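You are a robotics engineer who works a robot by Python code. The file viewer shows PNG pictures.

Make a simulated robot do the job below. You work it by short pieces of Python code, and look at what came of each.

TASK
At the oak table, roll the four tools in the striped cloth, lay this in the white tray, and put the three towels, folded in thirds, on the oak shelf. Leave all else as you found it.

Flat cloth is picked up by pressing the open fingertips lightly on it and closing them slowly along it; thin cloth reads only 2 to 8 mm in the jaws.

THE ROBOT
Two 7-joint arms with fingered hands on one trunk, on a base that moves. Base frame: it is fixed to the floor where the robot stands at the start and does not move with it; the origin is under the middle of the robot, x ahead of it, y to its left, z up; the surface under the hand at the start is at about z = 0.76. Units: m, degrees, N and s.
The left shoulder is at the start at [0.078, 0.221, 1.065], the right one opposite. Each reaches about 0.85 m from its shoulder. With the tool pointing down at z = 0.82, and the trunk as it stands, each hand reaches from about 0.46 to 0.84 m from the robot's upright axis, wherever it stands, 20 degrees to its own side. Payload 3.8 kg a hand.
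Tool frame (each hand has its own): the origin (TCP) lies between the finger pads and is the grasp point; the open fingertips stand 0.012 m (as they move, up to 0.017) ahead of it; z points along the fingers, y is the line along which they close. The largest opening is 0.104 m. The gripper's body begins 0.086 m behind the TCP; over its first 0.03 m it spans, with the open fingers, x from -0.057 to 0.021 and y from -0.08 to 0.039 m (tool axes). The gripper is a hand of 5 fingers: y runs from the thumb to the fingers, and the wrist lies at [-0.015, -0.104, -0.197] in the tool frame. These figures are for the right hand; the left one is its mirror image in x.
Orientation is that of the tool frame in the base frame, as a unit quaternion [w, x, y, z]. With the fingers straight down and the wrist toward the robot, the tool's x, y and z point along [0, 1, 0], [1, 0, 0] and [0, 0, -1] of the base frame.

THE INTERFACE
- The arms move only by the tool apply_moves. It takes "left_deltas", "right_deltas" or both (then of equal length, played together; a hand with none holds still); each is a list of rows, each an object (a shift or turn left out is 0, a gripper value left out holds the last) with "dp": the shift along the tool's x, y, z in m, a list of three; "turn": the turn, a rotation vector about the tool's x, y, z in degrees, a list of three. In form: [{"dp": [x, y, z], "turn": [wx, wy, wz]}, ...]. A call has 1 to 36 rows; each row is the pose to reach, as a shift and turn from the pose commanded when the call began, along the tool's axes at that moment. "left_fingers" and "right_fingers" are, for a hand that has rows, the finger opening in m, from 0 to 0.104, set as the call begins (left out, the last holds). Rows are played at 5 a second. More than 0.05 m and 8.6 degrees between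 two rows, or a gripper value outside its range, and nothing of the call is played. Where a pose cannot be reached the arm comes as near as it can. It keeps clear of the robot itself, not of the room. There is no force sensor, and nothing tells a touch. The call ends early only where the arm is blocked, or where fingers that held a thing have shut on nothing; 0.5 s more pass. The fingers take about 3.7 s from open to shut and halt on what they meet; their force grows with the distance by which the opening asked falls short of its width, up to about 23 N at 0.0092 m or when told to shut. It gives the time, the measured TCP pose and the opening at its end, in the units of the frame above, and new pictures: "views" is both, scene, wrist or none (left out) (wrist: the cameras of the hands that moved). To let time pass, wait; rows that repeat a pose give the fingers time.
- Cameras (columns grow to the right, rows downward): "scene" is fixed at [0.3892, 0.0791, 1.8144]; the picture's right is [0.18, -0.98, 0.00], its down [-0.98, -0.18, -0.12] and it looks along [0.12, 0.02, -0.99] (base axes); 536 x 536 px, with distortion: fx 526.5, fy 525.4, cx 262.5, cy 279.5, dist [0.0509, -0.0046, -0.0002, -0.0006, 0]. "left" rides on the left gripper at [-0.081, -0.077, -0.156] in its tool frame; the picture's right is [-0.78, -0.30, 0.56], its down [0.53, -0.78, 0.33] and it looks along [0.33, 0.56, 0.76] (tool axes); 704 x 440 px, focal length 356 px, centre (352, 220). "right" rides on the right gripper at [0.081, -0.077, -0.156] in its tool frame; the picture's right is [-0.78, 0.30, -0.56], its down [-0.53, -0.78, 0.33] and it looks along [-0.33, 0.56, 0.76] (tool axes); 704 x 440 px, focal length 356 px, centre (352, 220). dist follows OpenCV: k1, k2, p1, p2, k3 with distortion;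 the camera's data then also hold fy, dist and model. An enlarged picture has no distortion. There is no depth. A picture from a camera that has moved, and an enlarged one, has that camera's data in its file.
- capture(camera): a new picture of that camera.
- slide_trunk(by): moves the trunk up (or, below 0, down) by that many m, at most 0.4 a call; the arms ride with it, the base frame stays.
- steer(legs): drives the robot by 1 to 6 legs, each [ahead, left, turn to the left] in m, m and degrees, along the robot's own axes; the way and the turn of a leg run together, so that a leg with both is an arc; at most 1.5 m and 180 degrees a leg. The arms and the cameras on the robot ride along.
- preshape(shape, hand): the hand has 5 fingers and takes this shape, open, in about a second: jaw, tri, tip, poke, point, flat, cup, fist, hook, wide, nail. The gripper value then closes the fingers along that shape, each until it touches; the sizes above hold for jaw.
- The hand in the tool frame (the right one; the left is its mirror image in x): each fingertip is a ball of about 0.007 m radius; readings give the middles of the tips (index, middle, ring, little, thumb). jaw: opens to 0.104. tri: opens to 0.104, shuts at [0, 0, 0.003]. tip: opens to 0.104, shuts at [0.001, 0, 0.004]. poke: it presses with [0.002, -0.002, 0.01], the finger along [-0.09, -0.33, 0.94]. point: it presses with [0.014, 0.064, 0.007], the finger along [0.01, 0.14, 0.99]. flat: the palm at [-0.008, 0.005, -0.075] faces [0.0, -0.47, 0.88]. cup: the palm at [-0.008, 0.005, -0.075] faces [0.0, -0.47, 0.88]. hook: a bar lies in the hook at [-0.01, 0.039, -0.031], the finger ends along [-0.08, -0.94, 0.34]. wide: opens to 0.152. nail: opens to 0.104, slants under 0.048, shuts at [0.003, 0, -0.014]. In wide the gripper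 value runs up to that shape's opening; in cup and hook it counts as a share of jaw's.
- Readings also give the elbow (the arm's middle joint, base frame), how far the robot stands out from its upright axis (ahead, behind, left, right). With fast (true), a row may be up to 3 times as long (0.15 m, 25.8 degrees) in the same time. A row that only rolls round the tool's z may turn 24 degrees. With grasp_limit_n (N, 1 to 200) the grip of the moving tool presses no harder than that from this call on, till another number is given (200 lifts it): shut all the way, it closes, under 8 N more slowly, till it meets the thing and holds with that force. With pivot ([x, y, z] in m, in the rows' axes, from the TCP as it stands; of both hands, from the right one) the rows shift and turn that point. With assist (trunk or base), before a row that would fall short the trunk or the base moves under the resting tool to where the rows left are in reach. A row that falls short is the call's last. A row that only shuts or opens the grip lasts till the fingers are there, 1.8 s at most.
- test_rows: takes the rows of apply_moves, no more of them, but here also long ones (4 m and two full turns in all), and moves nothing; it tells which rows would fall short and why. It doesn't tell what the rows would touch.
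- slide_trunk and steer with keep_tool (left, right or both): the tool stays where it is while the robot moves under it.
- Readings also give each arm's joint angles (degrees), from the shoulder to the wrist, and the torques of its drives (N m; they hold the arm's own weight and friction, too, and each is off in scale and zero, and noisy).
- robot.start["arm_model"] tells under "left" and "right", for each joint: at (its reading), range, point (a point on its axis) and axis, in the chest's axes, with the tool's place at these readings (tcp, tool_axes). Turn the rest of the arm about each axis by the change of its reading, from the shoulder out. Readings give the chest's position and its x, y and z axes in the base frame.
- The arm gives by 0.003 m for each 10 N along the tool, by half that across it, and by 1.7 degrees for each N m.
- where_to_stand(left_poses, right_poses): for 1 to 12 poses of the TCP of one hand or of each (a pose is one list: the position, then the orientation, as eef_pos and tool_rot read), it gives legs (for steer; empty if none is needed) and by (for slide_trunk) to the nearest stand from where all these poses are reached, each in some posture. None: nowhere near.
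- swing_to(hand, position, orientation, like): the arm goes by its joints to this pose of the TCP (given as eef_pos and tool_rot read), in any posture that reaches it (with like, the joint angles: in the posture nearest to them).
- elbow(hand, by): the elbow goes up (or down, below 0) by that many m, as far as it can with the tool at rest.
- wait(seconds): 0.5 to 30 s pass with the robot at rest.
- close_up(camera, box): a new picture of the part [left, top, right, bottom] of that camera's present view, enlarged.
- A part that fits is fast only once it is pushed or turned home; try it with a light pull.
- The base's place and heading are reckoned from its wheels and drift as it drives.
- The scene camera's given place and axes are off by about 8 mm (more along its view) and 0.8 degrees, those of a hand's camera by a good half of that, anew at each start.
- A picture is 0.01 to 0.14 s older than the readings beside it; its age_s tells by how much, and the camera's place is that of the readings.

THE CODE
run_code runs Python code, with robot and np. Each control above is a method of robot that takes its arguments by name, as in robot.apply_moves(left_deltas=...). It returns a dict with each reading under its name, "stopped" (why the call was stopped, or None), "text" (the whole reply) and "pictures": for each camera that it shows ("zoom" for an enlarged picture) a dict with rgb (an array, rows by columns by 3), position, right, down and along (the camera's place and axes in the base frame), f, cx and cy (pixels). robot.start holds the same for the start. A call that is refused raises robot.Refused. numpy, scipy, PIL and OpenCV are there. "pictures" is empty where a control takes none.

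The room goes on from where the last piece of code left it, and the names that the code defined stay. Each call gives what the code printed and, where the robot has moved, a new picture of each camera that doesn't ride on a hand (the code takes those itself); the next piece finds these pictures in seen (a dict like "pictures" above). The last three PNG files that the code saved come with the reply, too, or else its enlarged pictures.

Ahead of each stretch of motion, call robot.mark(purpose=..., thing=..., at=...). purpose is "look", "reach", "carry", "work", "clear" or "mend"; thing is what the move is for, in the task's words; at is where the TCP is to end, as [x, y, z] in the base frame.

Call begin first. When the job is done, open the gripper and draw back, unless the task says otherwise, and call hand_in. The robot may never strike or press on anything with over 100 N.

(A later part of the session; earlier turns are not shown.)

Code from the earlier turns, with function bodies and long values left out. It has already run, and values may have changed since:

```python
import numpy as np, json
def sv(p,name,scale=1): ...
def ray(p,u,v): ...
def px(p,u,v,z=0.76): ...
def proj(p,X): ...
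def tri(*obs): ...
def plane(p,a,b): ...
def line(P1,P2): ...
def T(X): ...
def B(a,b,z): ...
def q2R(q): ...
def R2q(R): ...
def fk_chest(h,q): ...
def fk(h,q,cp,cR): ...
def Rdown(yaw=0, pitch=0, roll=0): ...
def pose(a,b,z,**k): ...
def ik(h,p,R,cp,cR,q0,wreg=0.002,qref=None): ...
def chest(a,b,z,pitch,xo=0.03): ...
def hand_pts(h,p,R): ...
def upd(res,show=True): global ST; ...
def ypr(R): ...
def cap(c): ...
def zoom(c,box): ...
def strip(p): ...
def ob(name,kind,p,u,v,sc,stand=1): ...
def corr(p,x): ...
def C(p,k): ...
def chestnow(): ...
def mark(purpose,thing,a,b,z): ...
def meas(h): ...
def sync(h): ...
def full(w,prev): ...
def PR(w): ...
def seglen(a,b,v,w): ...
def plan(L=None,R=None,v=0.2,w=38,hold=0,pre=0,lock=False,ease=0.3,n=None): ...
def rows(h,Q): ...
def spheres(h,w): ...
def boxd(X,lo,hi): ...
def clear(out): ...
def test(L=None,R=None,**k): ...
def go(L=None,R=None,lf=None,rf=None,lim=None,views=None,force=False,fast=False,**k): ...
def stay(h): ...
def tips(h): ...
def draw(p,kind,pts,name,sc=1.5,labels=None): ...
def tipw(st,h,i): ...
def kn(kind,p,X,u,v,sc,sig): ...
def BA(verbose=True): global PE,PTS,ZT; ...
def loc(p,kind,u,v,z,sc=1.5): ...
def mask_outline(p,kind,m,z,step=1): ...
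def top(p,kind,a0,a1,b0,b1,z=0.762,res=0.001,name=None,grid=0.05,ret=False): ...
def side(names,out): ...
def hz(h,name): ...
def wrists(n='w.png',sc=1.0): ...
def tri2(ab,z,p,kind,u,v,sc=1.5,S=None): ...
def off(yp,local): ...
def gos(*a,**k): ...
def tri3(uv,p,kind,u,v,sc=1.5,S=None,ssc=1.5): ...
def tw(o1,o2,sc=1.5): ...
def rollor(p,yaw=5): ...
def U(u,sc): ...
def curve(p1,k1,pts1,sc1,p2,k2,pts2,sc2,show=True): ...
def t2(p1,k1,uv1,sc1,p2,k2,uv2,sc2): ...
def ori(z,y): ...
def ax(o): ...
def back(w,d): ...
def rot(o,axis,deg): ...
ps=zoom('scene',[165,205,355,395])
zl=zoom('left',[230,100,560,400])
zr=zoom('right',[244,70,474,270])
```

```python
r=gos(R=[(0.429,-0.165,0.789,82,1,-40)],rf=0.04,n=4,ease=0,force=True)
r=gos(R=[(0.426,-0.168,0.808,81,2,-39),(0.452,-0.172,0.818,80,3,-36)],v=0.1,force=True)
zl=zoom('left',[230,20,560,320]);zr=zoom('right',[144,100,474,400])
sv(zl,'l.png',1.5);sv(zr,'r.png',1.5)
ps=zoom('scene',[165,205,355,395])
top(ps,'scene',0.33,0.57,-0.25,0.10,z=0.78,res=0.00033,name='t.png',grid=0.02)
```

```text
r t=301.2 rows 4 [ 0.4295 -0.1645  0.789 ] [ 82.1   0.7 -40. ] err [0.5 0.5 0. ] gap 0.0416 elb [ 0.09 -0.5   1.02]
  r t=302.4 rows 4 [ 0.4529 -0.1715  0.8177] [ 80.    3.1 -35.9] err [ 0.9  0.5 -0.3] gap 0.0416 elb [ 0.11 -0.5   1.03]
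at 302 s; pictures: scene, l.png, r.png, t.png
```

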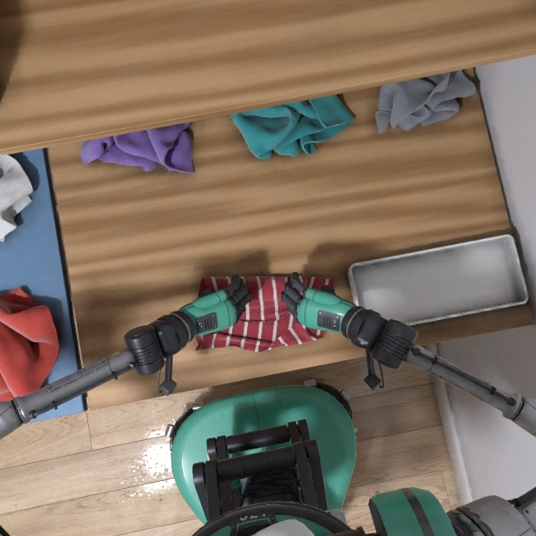

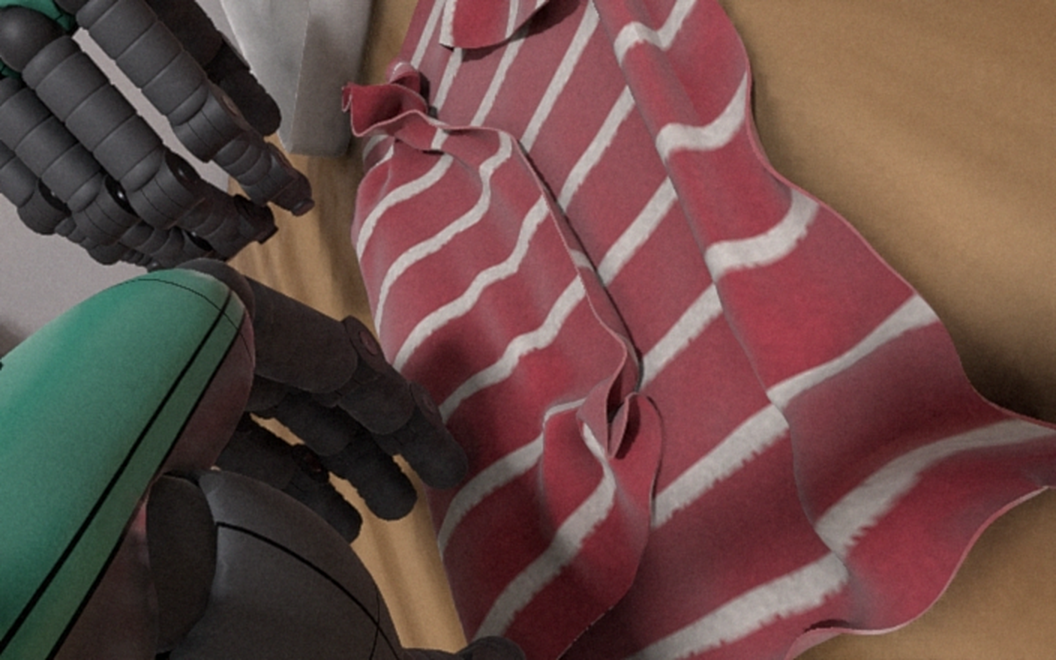

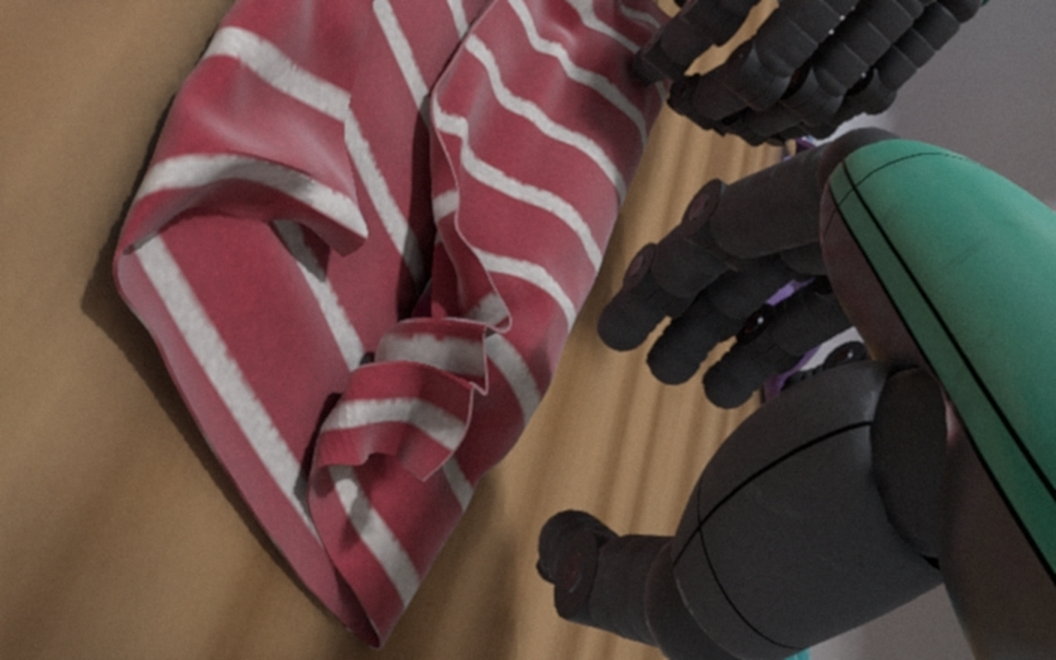

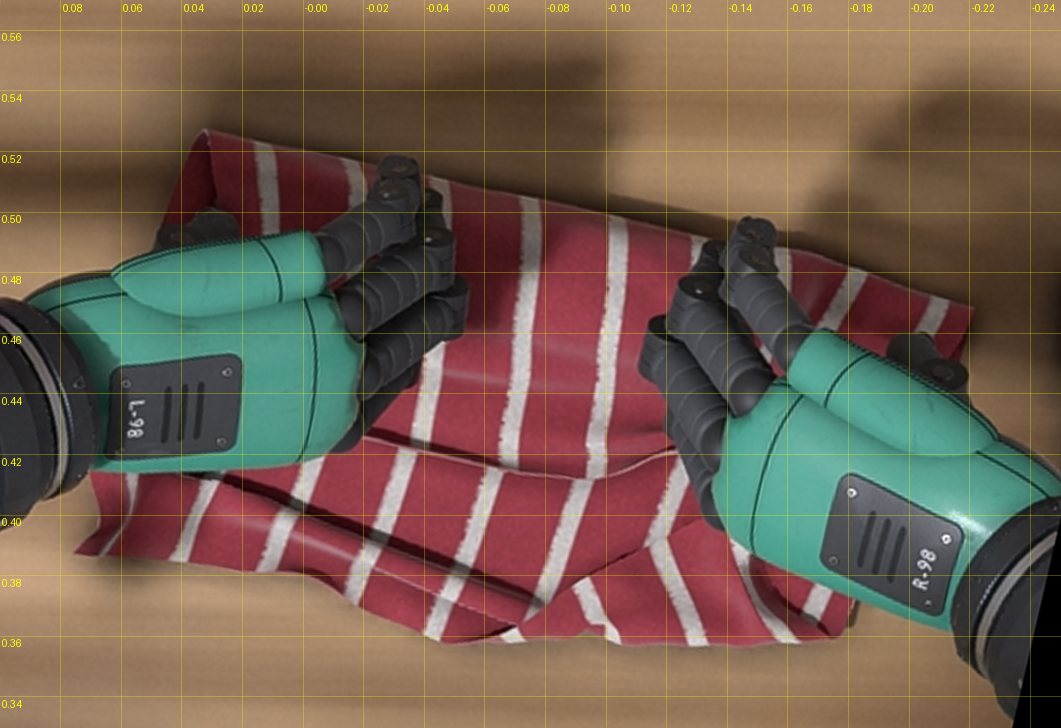

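```python
zr=zoom('right',[210,220,390,400]);sv(zr,'r.png',1.5)
zl=zoom('left',[300,200,500,400]);sv(zl,'l.png',1.5)
print(meas('left'),meas('right'))
```

```text
[  0.492   -0.0006   0.8024 -97.9471   3.2346  36.0199] [  0.4529  -0.1715   0.8177  79.9684   3.1494 -35.8799]
at 302 s; pictures: r.png, l.png
```

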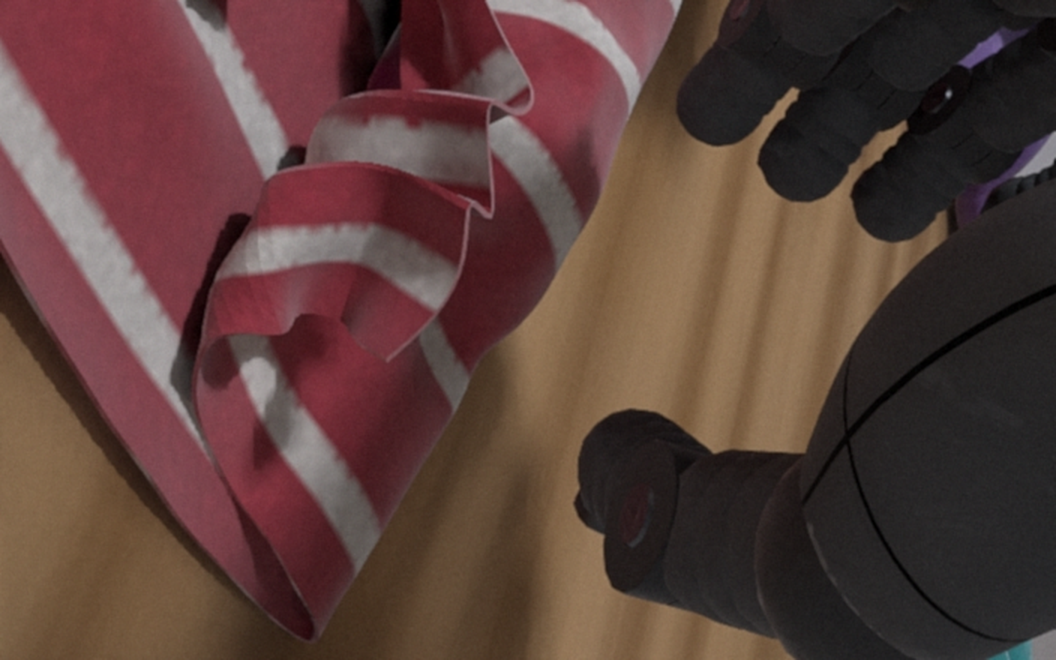

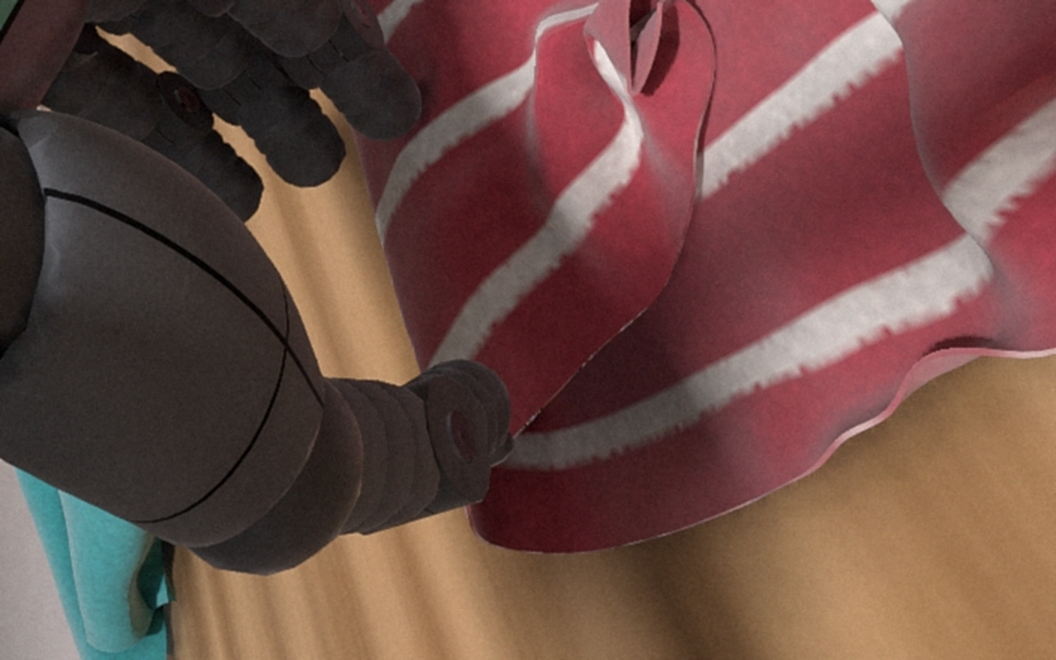

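```python
zl=zoom('left',[370,40,520,250]);sv(zl,'l.png',1.5)
zr=zoom('right',[230,70,380,280]);sv(zr,'r.png',1.5)
ps=zoom('scene',[215,275,305,365]);sv(ps,'z0.png',2)
```

```text
at 302 s; pictures: l.png, r.png, z0.png
```

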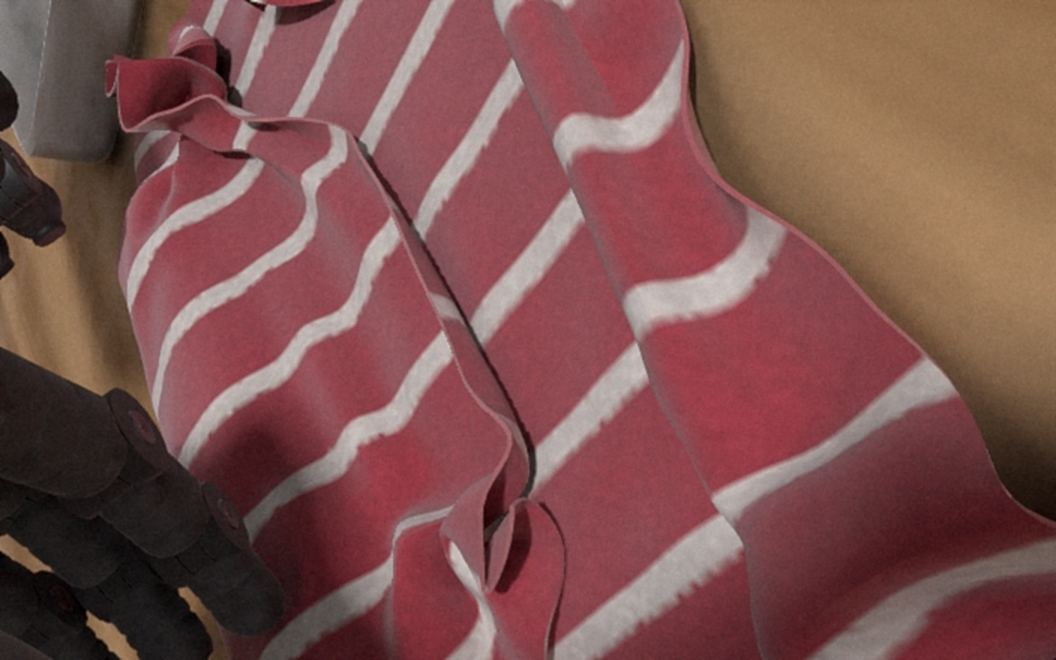

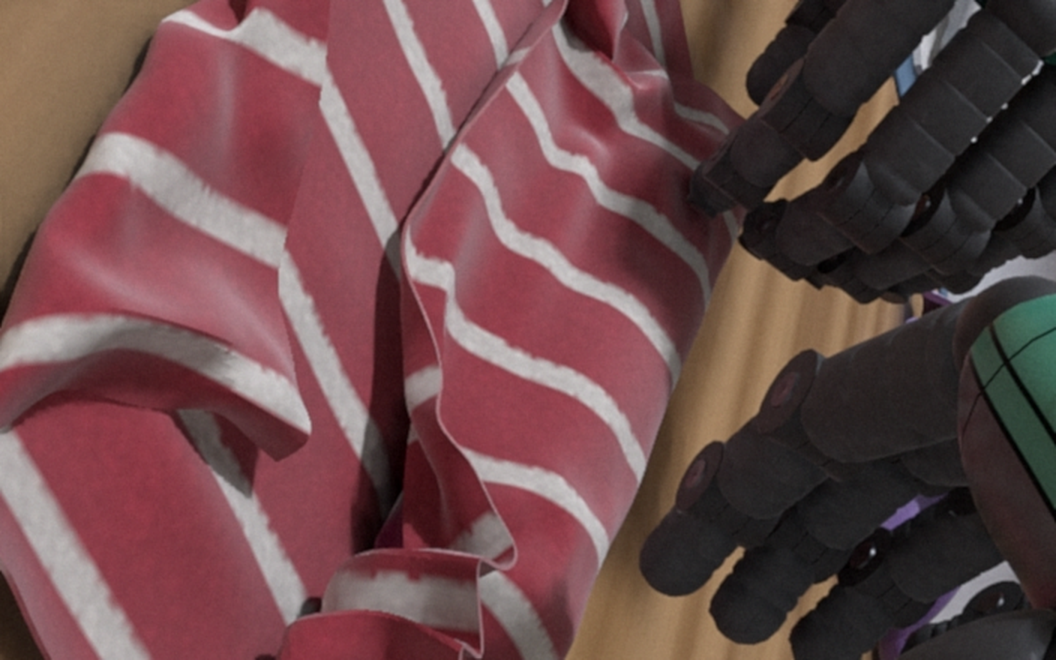

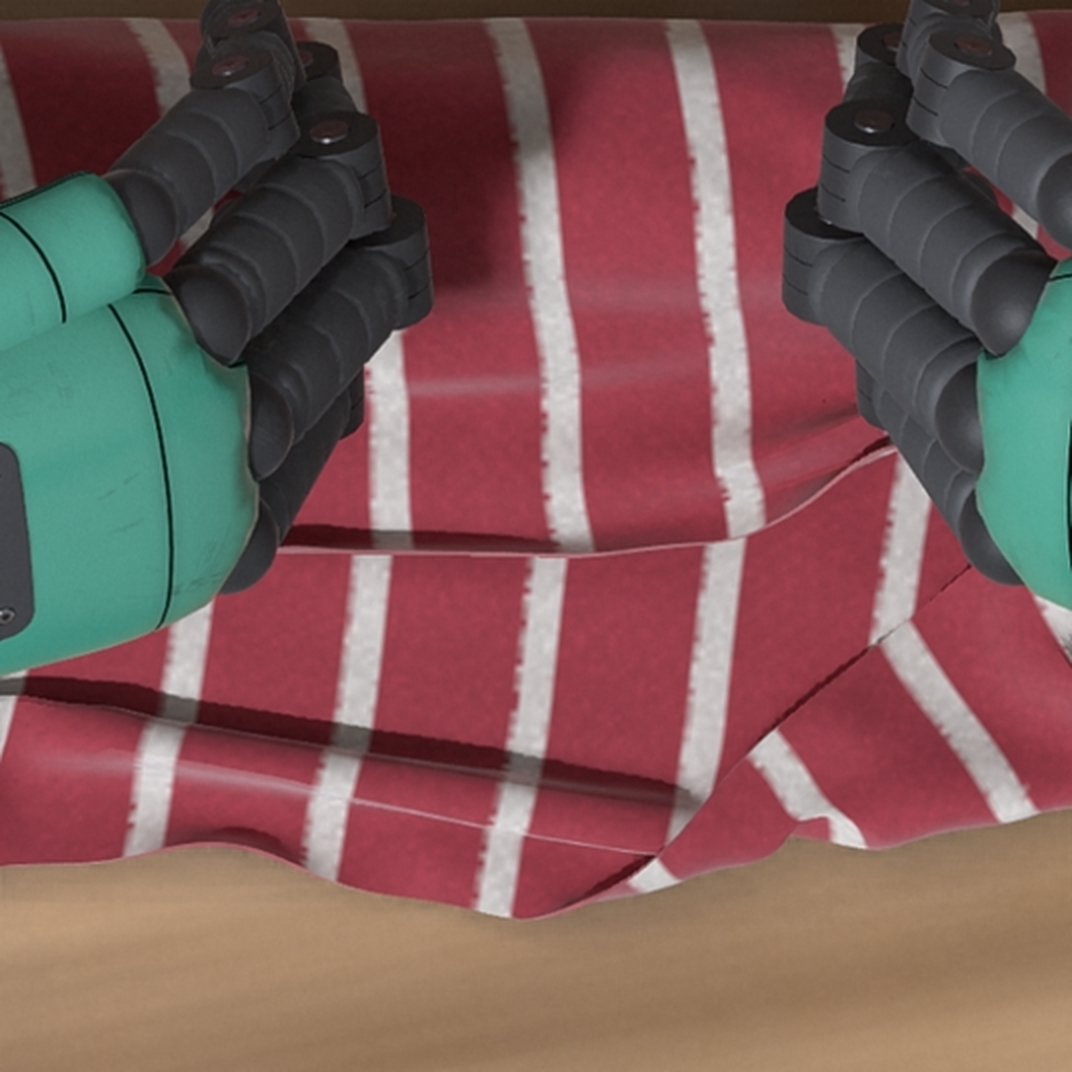

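```python
mark('mend','four tools',0.45,-0.13,0.79)
oR=(-2,20,0)
th_loc=np.array([0,-0.052,0.0025])
def wth(a,b,z,o=oR): return tuple(np.array([a-0.003,b-0.005,z-0.001])-off(o,th_loc))+tuple(o)
r=gos(L=[(0.49,0.002,0.822,-98,3,34)],v=0.1,ease=0,force=True)
LL=[(0.46,0.06,0.835,-100,1,20),(0.43,0.11,0.83,-102,0,8)]
RR=[(0.455,-0.16,0.84,45,12,-18),wth(0.407,-0.126,0.80)]
t=test(L=LL,R=RR+[wth(0.407,-0.126,0.7715),wth(0.444,-0.082,0.7715),wth(0.468,-0.087,0.7715)],lock=False)
if 'every row' in t['text']:
    r=gos(L=LL,R=RR,lock=True,rf=0.09,lf=0.046,force=True)
print(tips('right').round(4))
zr=zoom('right',[174,150,474,440]);sv(zr,'r.png',1.5)
pl=cap('left');sv(pl,'l.png',1.5)
ps=zoom('scene',[165,205,355,395])
top(ps,'scene',0.33,0.57,-0.25,0.10,z=0.775,res=0.00033,name='t.png',grid=0.02)
```

```text
l t=303.3 rows 2 [0.4904 0.002  0.8221] [-97.8   3.2  33.9] err [ 0.4 -0.   0.1] gap 0.04 elb [0.3  0.4  1.14]
19 rows {'shelf': 0.216, 'wall': 0.295, 'hands': 0.02}
every row is in reach
left fingertips at the last pose, as now bent (base frame): [[0.361, 0.231, 0.825], [0.377, 0.232, 0.828], [0.393, 0.235, 0.834], [0.407, 0.235, 0.848], [0.357, 0.286, 0.827]]
right fingertips at the last pose, as now bent (base frame): [[0.536, 0.113, 0.796], [0.542, 0.097, 0.796], [0.546, 0.08, 0.8], [0.549, 0.065, 0.812], [0.488, 0.09, 0.779]]
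  l t=306.1 rows 13 [0.4302 0.1105 0.8298] [-102.     0.3    7.8] err [ 0.2  0.5 -0.2] gap 0.0448 elb [0.24 0.45 1.14]
  r t=306.1 rows 13 [ 0.4532 -0.1324  0.8189] [-2.1 20.1  0.2] err [ 1.2  0.2 -0.2] gap 0.0888 elb [ 0.09 -0.38  0.87]
[[ 0.5033 -0.1286  0.8336]
 [ 0.5035 -0.145   0.8336]
 [ 0.502  -0.1627  0.8355]
 [ 0.4956 -0.1769  0.8534]
 [ 0.4051 -0.1308  0.7981]]
at 306 s; pictures: scene, r.png, l.png, t.png
```

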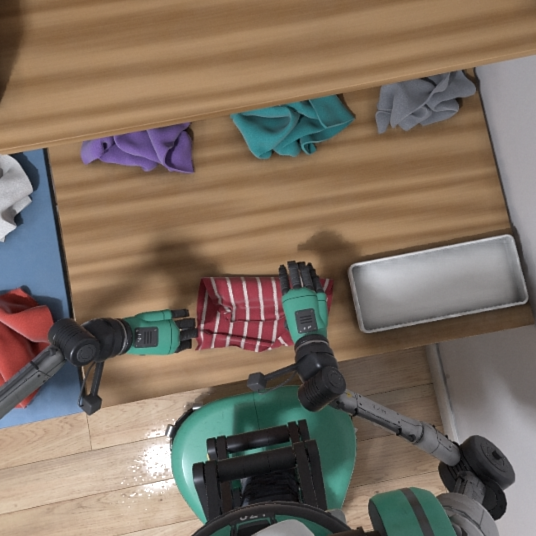

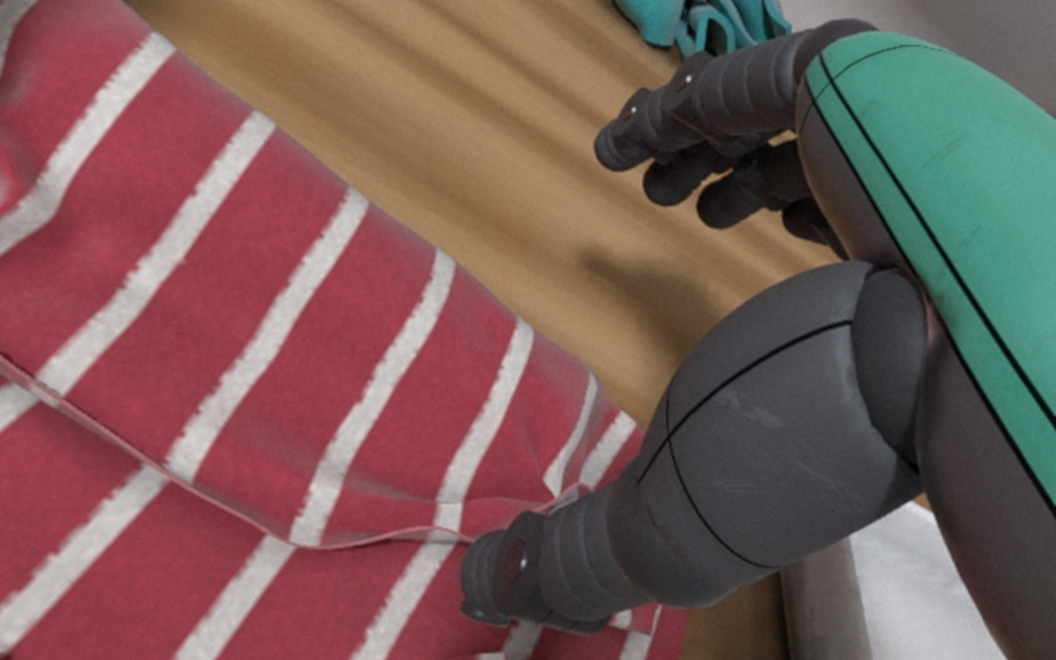

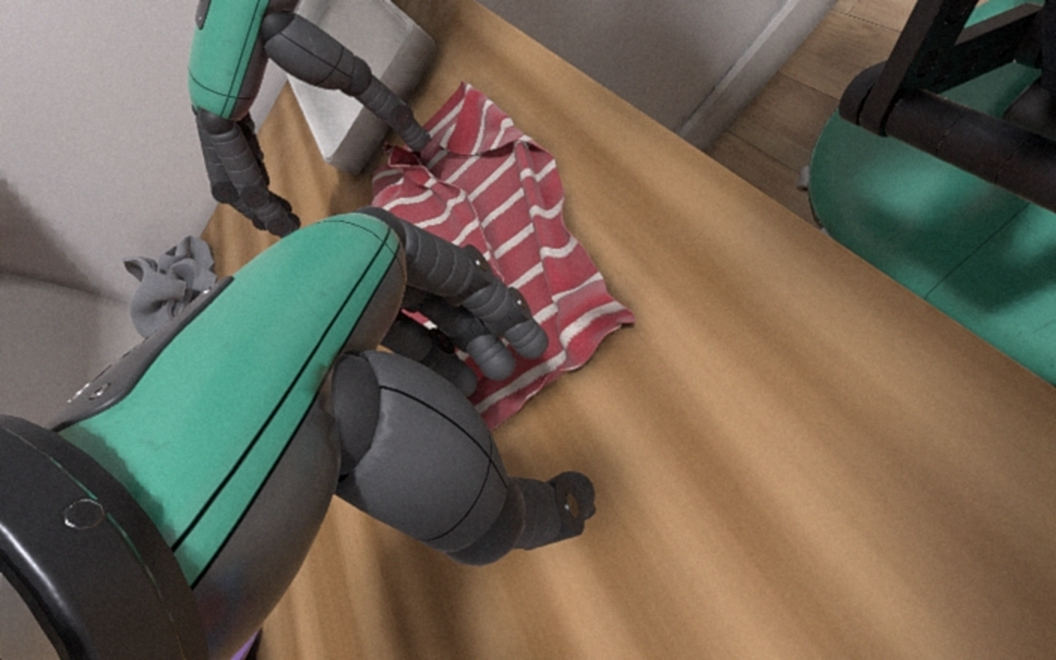

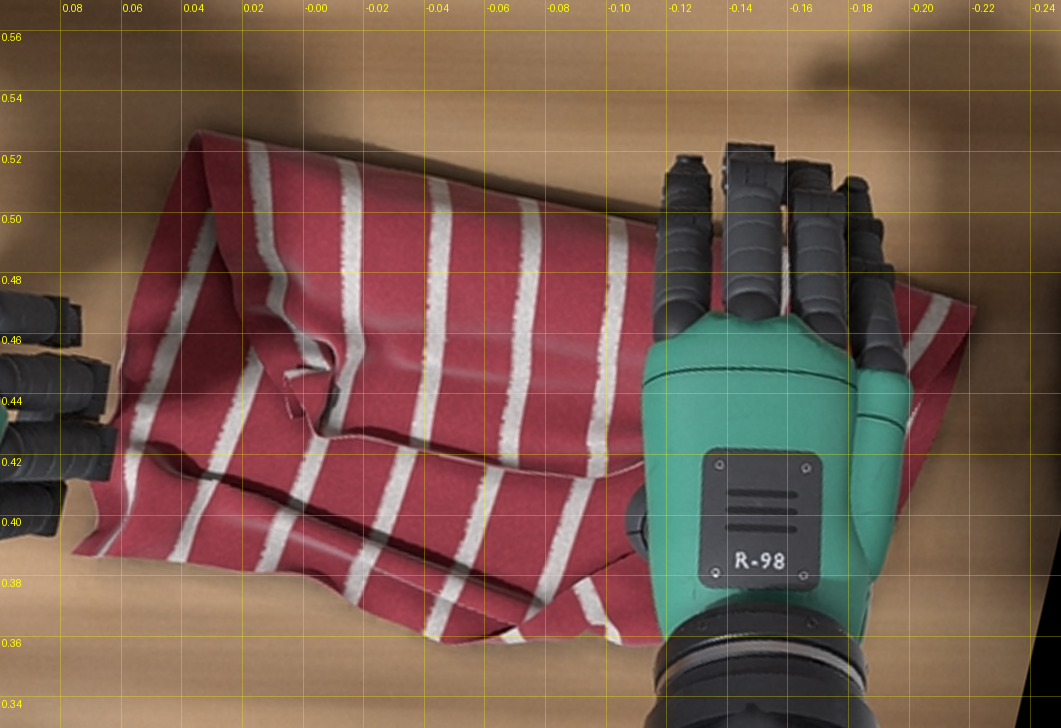

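```python
r=gos(R=[wth(0.409,-0.128,0.776),wth(0.414,-0.129,0.772),wth(0.431,-0.127,0.772)],v=0.05,force=True)
print(tips('right')[4].round(4))
zr=zoom('right',[174,240,434,440]);sv(zr,'r.png',1.5)
zl=zoom('left',[230,50,390,200]);sv(zl,'l.png',1.5)
```

```text
r t=308.0 rows 7 [ 0.4764 -0.1339  0.7904] [-1.9 19.9  0. ] err [ 0.5 -0.2 -0.7] gap 0.0888 elb [ 0.09 -0.38  0.87]
[ 0.4283 -0.1324  0.7698]
at 308 s; pictures: scene, r.png, l.png
```

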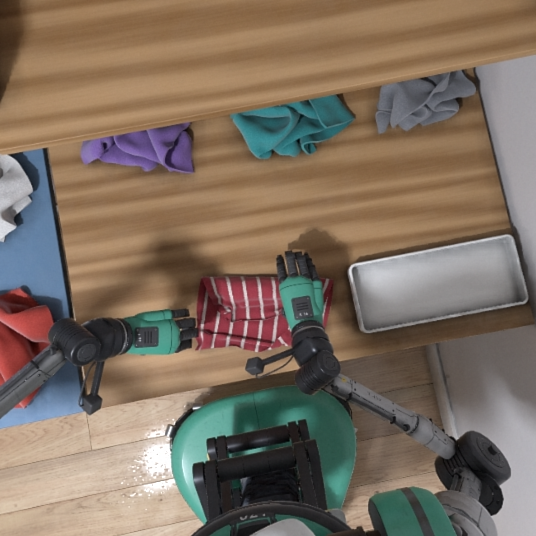

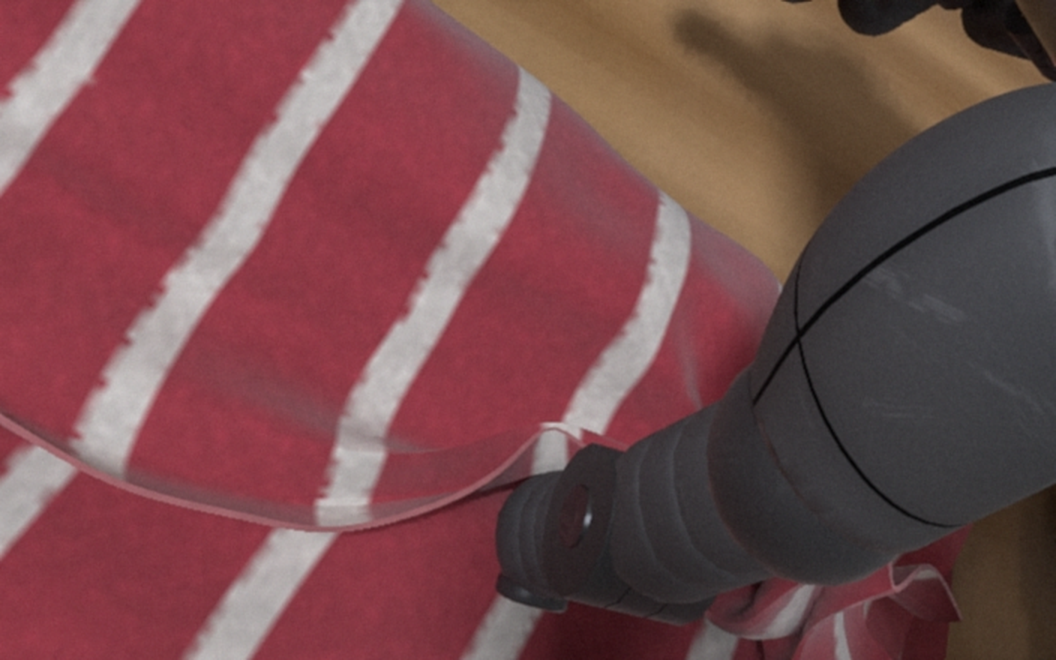

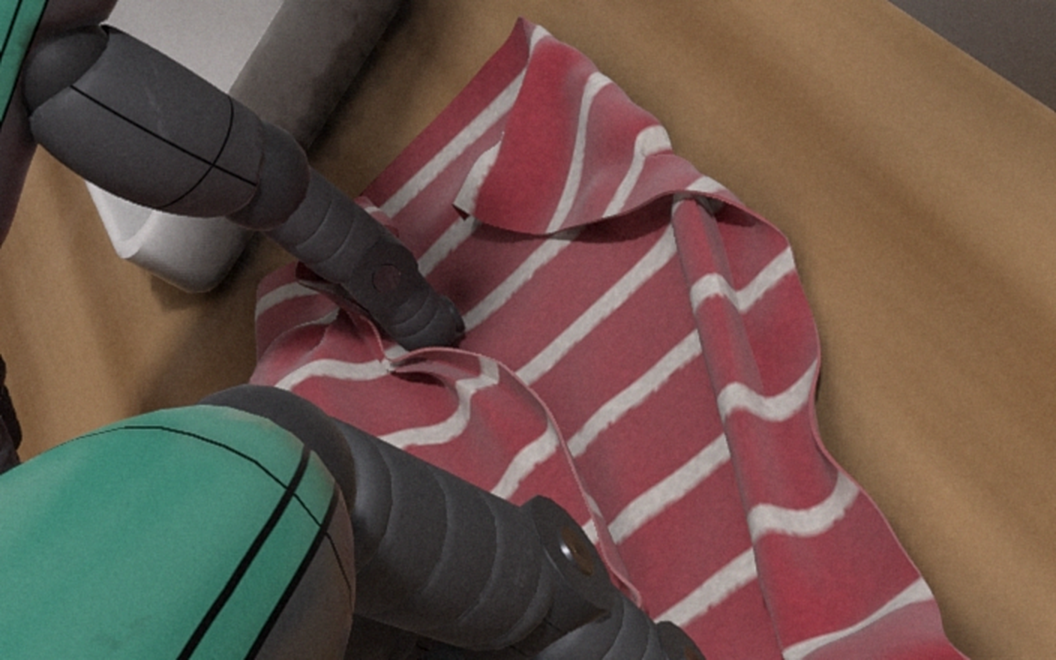

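```python
o2=(6,38,0)
RR=[wth(0.436,-0.112,0.772,(2,29,0)),wth(0.442,-0.085,0.772,o2)]
t=test(R=RR+[wth(0.466,-0.09,0.772,o2)],v=0.04)
if 'every row' in t['text']:
    r=gos(R=RR,v=0.04,force=True)
print(tips('right')[4].round(4))
zr=zoom('right',[174,240,434,440]);sv(zr,'r.png',1.5)
zl=zoom('left',[230,50,420,230]);sv(zl,'l.png',1.5)
ps=zoom('scene',[165,205,355,395])
top(ps,'scene',0.33,0.57,-0.25,0.10,z=0.775,res=0.00033,name='t.png',grid=0.02)
```

```text
11 rows {'shelf': 0.261, 'wall': 0.363, 'hands': 0.074}
every row is in reach
right fingertips at the last pose, as now bent (base frame): [[0.538, 0.122, 0.834], [0.545, 0.107, 0.834], [0.552, 0.092, 0.837], [0.549, 0.073, 0.851], [0.466, 0.079, 0.77]]
  r t=310.2 rows 8 [ 0.4792 -0.0855  0.8043] [ 6.  38.1 -0.1] err [ 1.   0.4 -0.7] gap 0.0888 elb [ 0.06 -0.37  0.86]
[ 0.4402 -0.0899  0.7697]
at 310 s; pictures: scene, r.png, l.png, t.png
```

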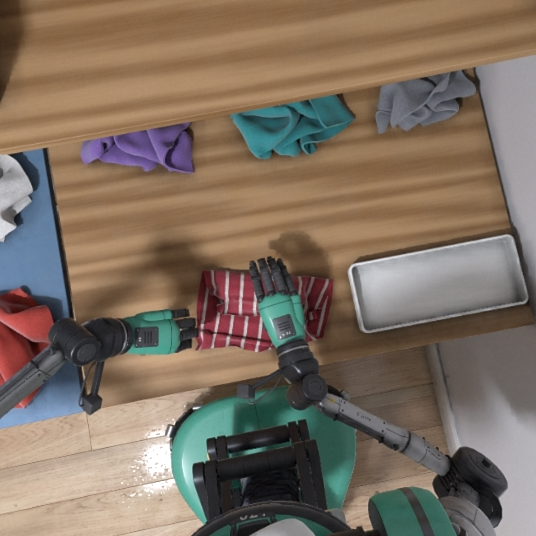

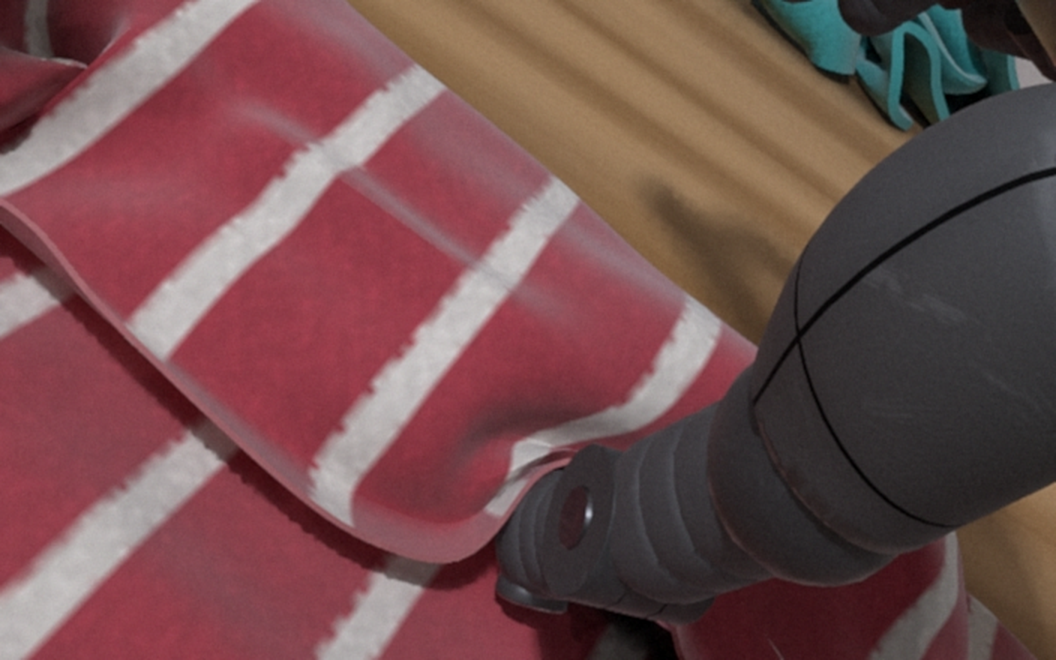

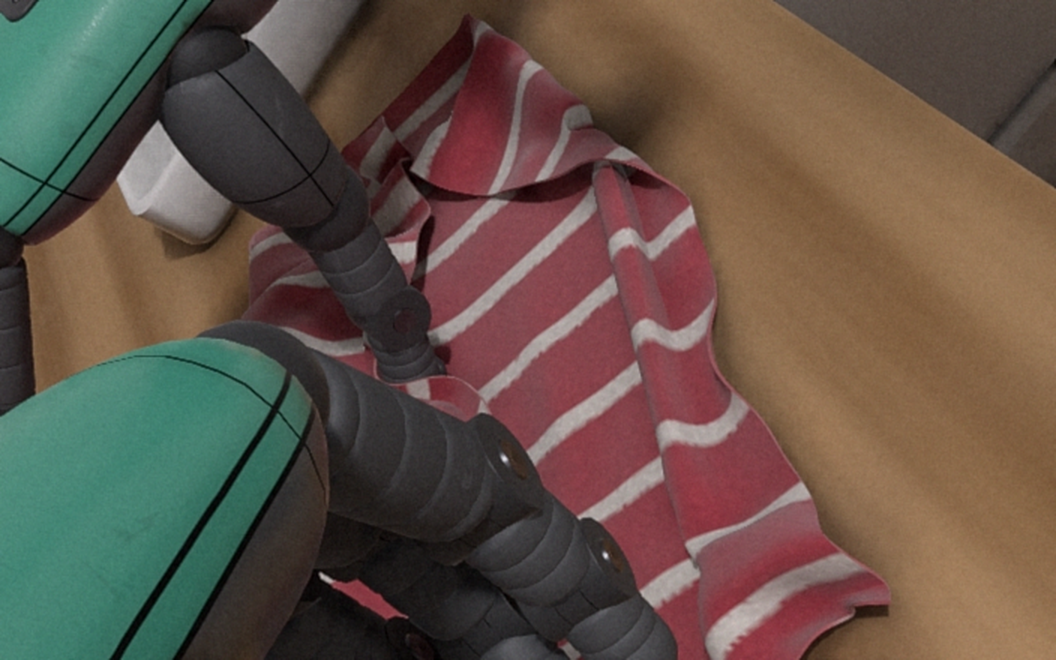

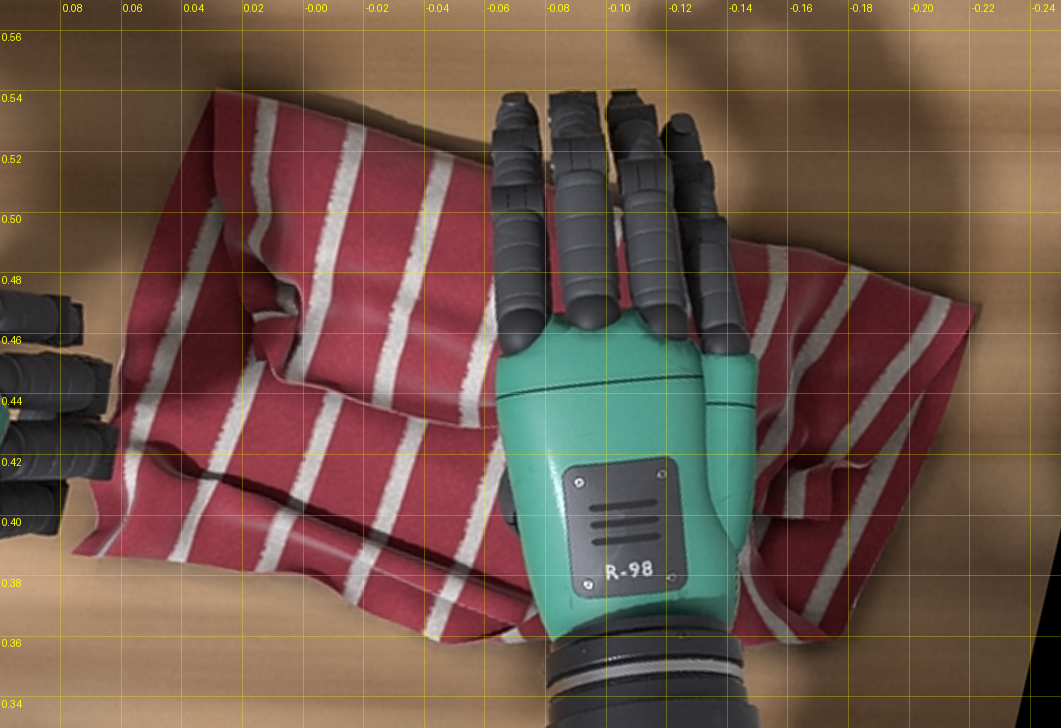

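```python
r=gos(R=[wth(0.462,-0.092,0.772,o2)],v=0.03,force=True)
print(tips('right')[4].round(4))
zr=zoom('right',[174,240,434,440]);sv(zr,'r.png',1.5)
zl=zoom('left',[230,50,420,230]);sv(zl,'l.png',1.5)
ps=zoom('scene',[165,205,355,395])
top(ps,'scene',0.33,0.57,-0.25,0.10,z=0.775,res=0.00033,name='t.png',grid=0.02)
```

```text
r t=311.9 rows 6 [ 0.499  -0.0926  0.8044] [ 6.  38.  -0.2] err [ 0.8  0.3 -0.6] gap 0.0916 elb [ 0.08 -0.37  0.86]
[ 0.4599 -0.097   0.7698]
at 312 s; pictures: scene, r.png, l.png, t.png
```

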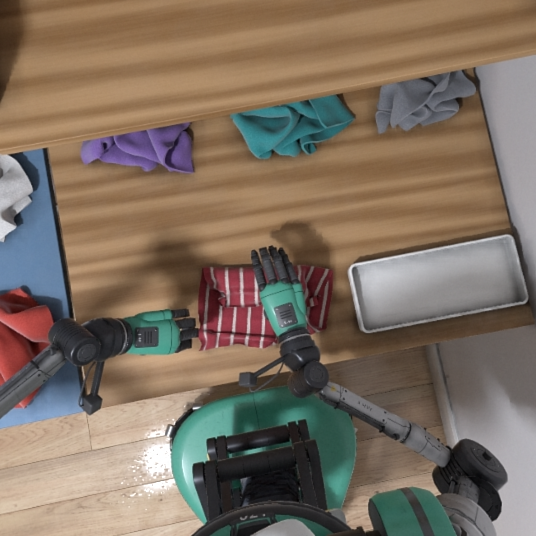

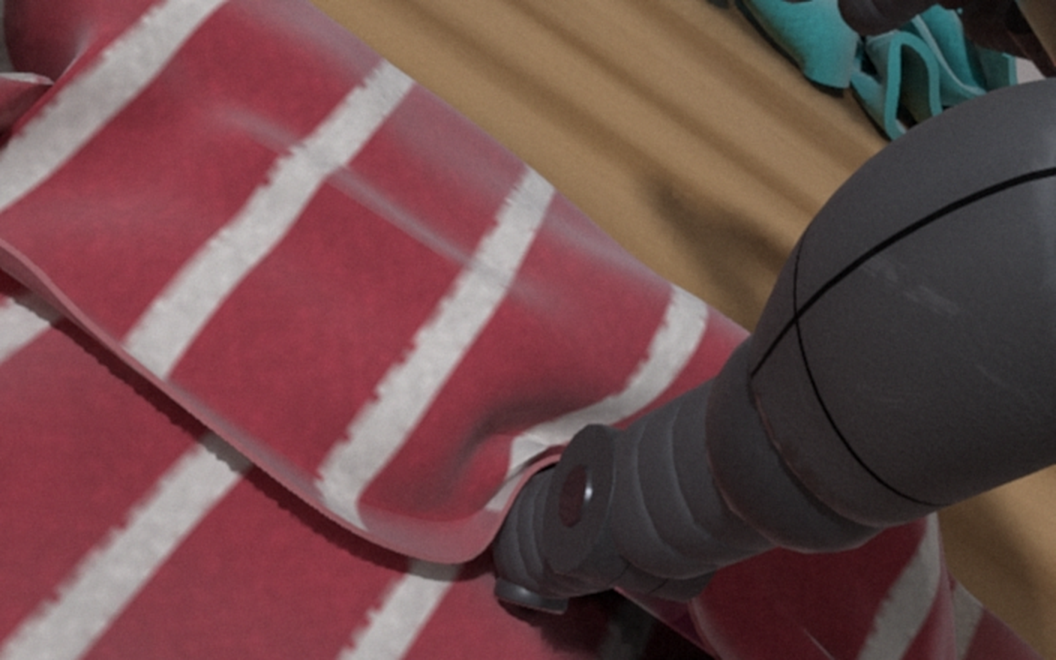

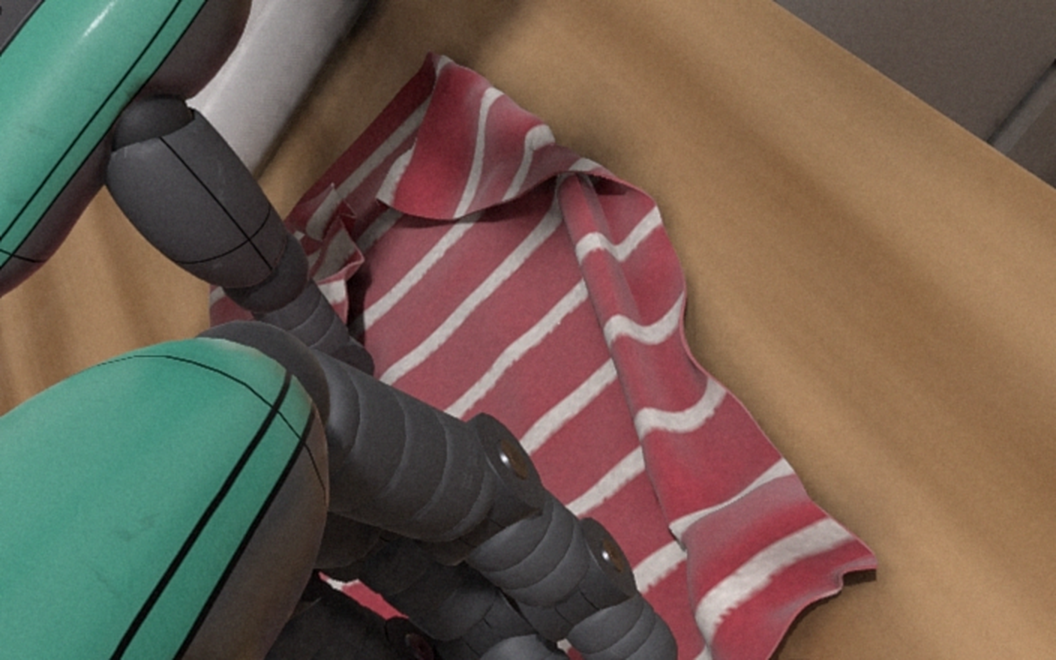

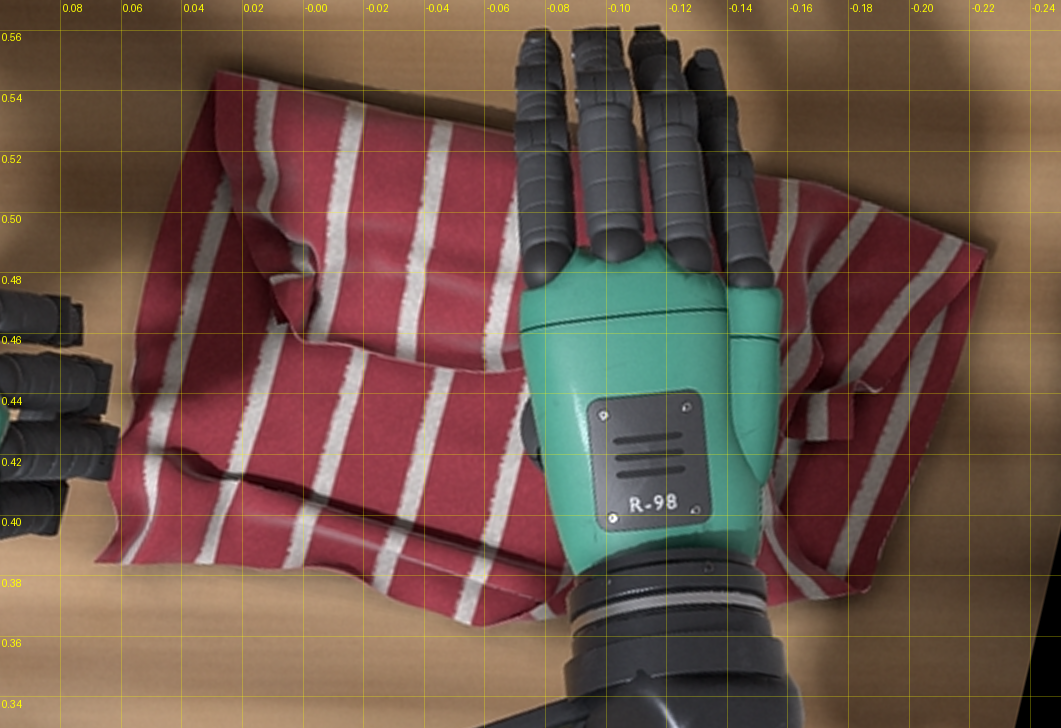

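```python
r=gos(R=[wth(0.489,-0.094,0.772,o2)],v=0.03,force=True)
r=gos(R=[wth(0.468,-0.094,0.774,o2),wth(0.455,-0.10,0.80,(8,30,0))],v=0.06,force=True)
zr=zoom('right',[144,140,474,440]);sv(zr,'r.png',1.5)
zl=zoom('left',[230,50,480,300]);sv(zl,'l.png',1.5)
ps=zoom('scene',[165,205,355,395])
top(ps,'scene',0.35,0.60,-0.25,0.10,z=0.775,res=0.00033,name='t.png',grid=0.02)
```

```text
r t=313.6 rows 7 [ 0.5259 -0.0948  0.8054] [ 6.  38.1 -0.1] err [0.7 0.1 0.4] gap 0.0912 elb [ 0.1  -0.37  0.86]
  r t=315.2 rows 6 [ 0.496  -0.0982  0.827 ] [ 8.1 30.  -0. ] err [ 0.7  0.7 -0.2] gap 0.0912 elb [ 0.11 -0.39  0.87]
at 315 s; pictures: scene, r.png, l.png, t.png
```

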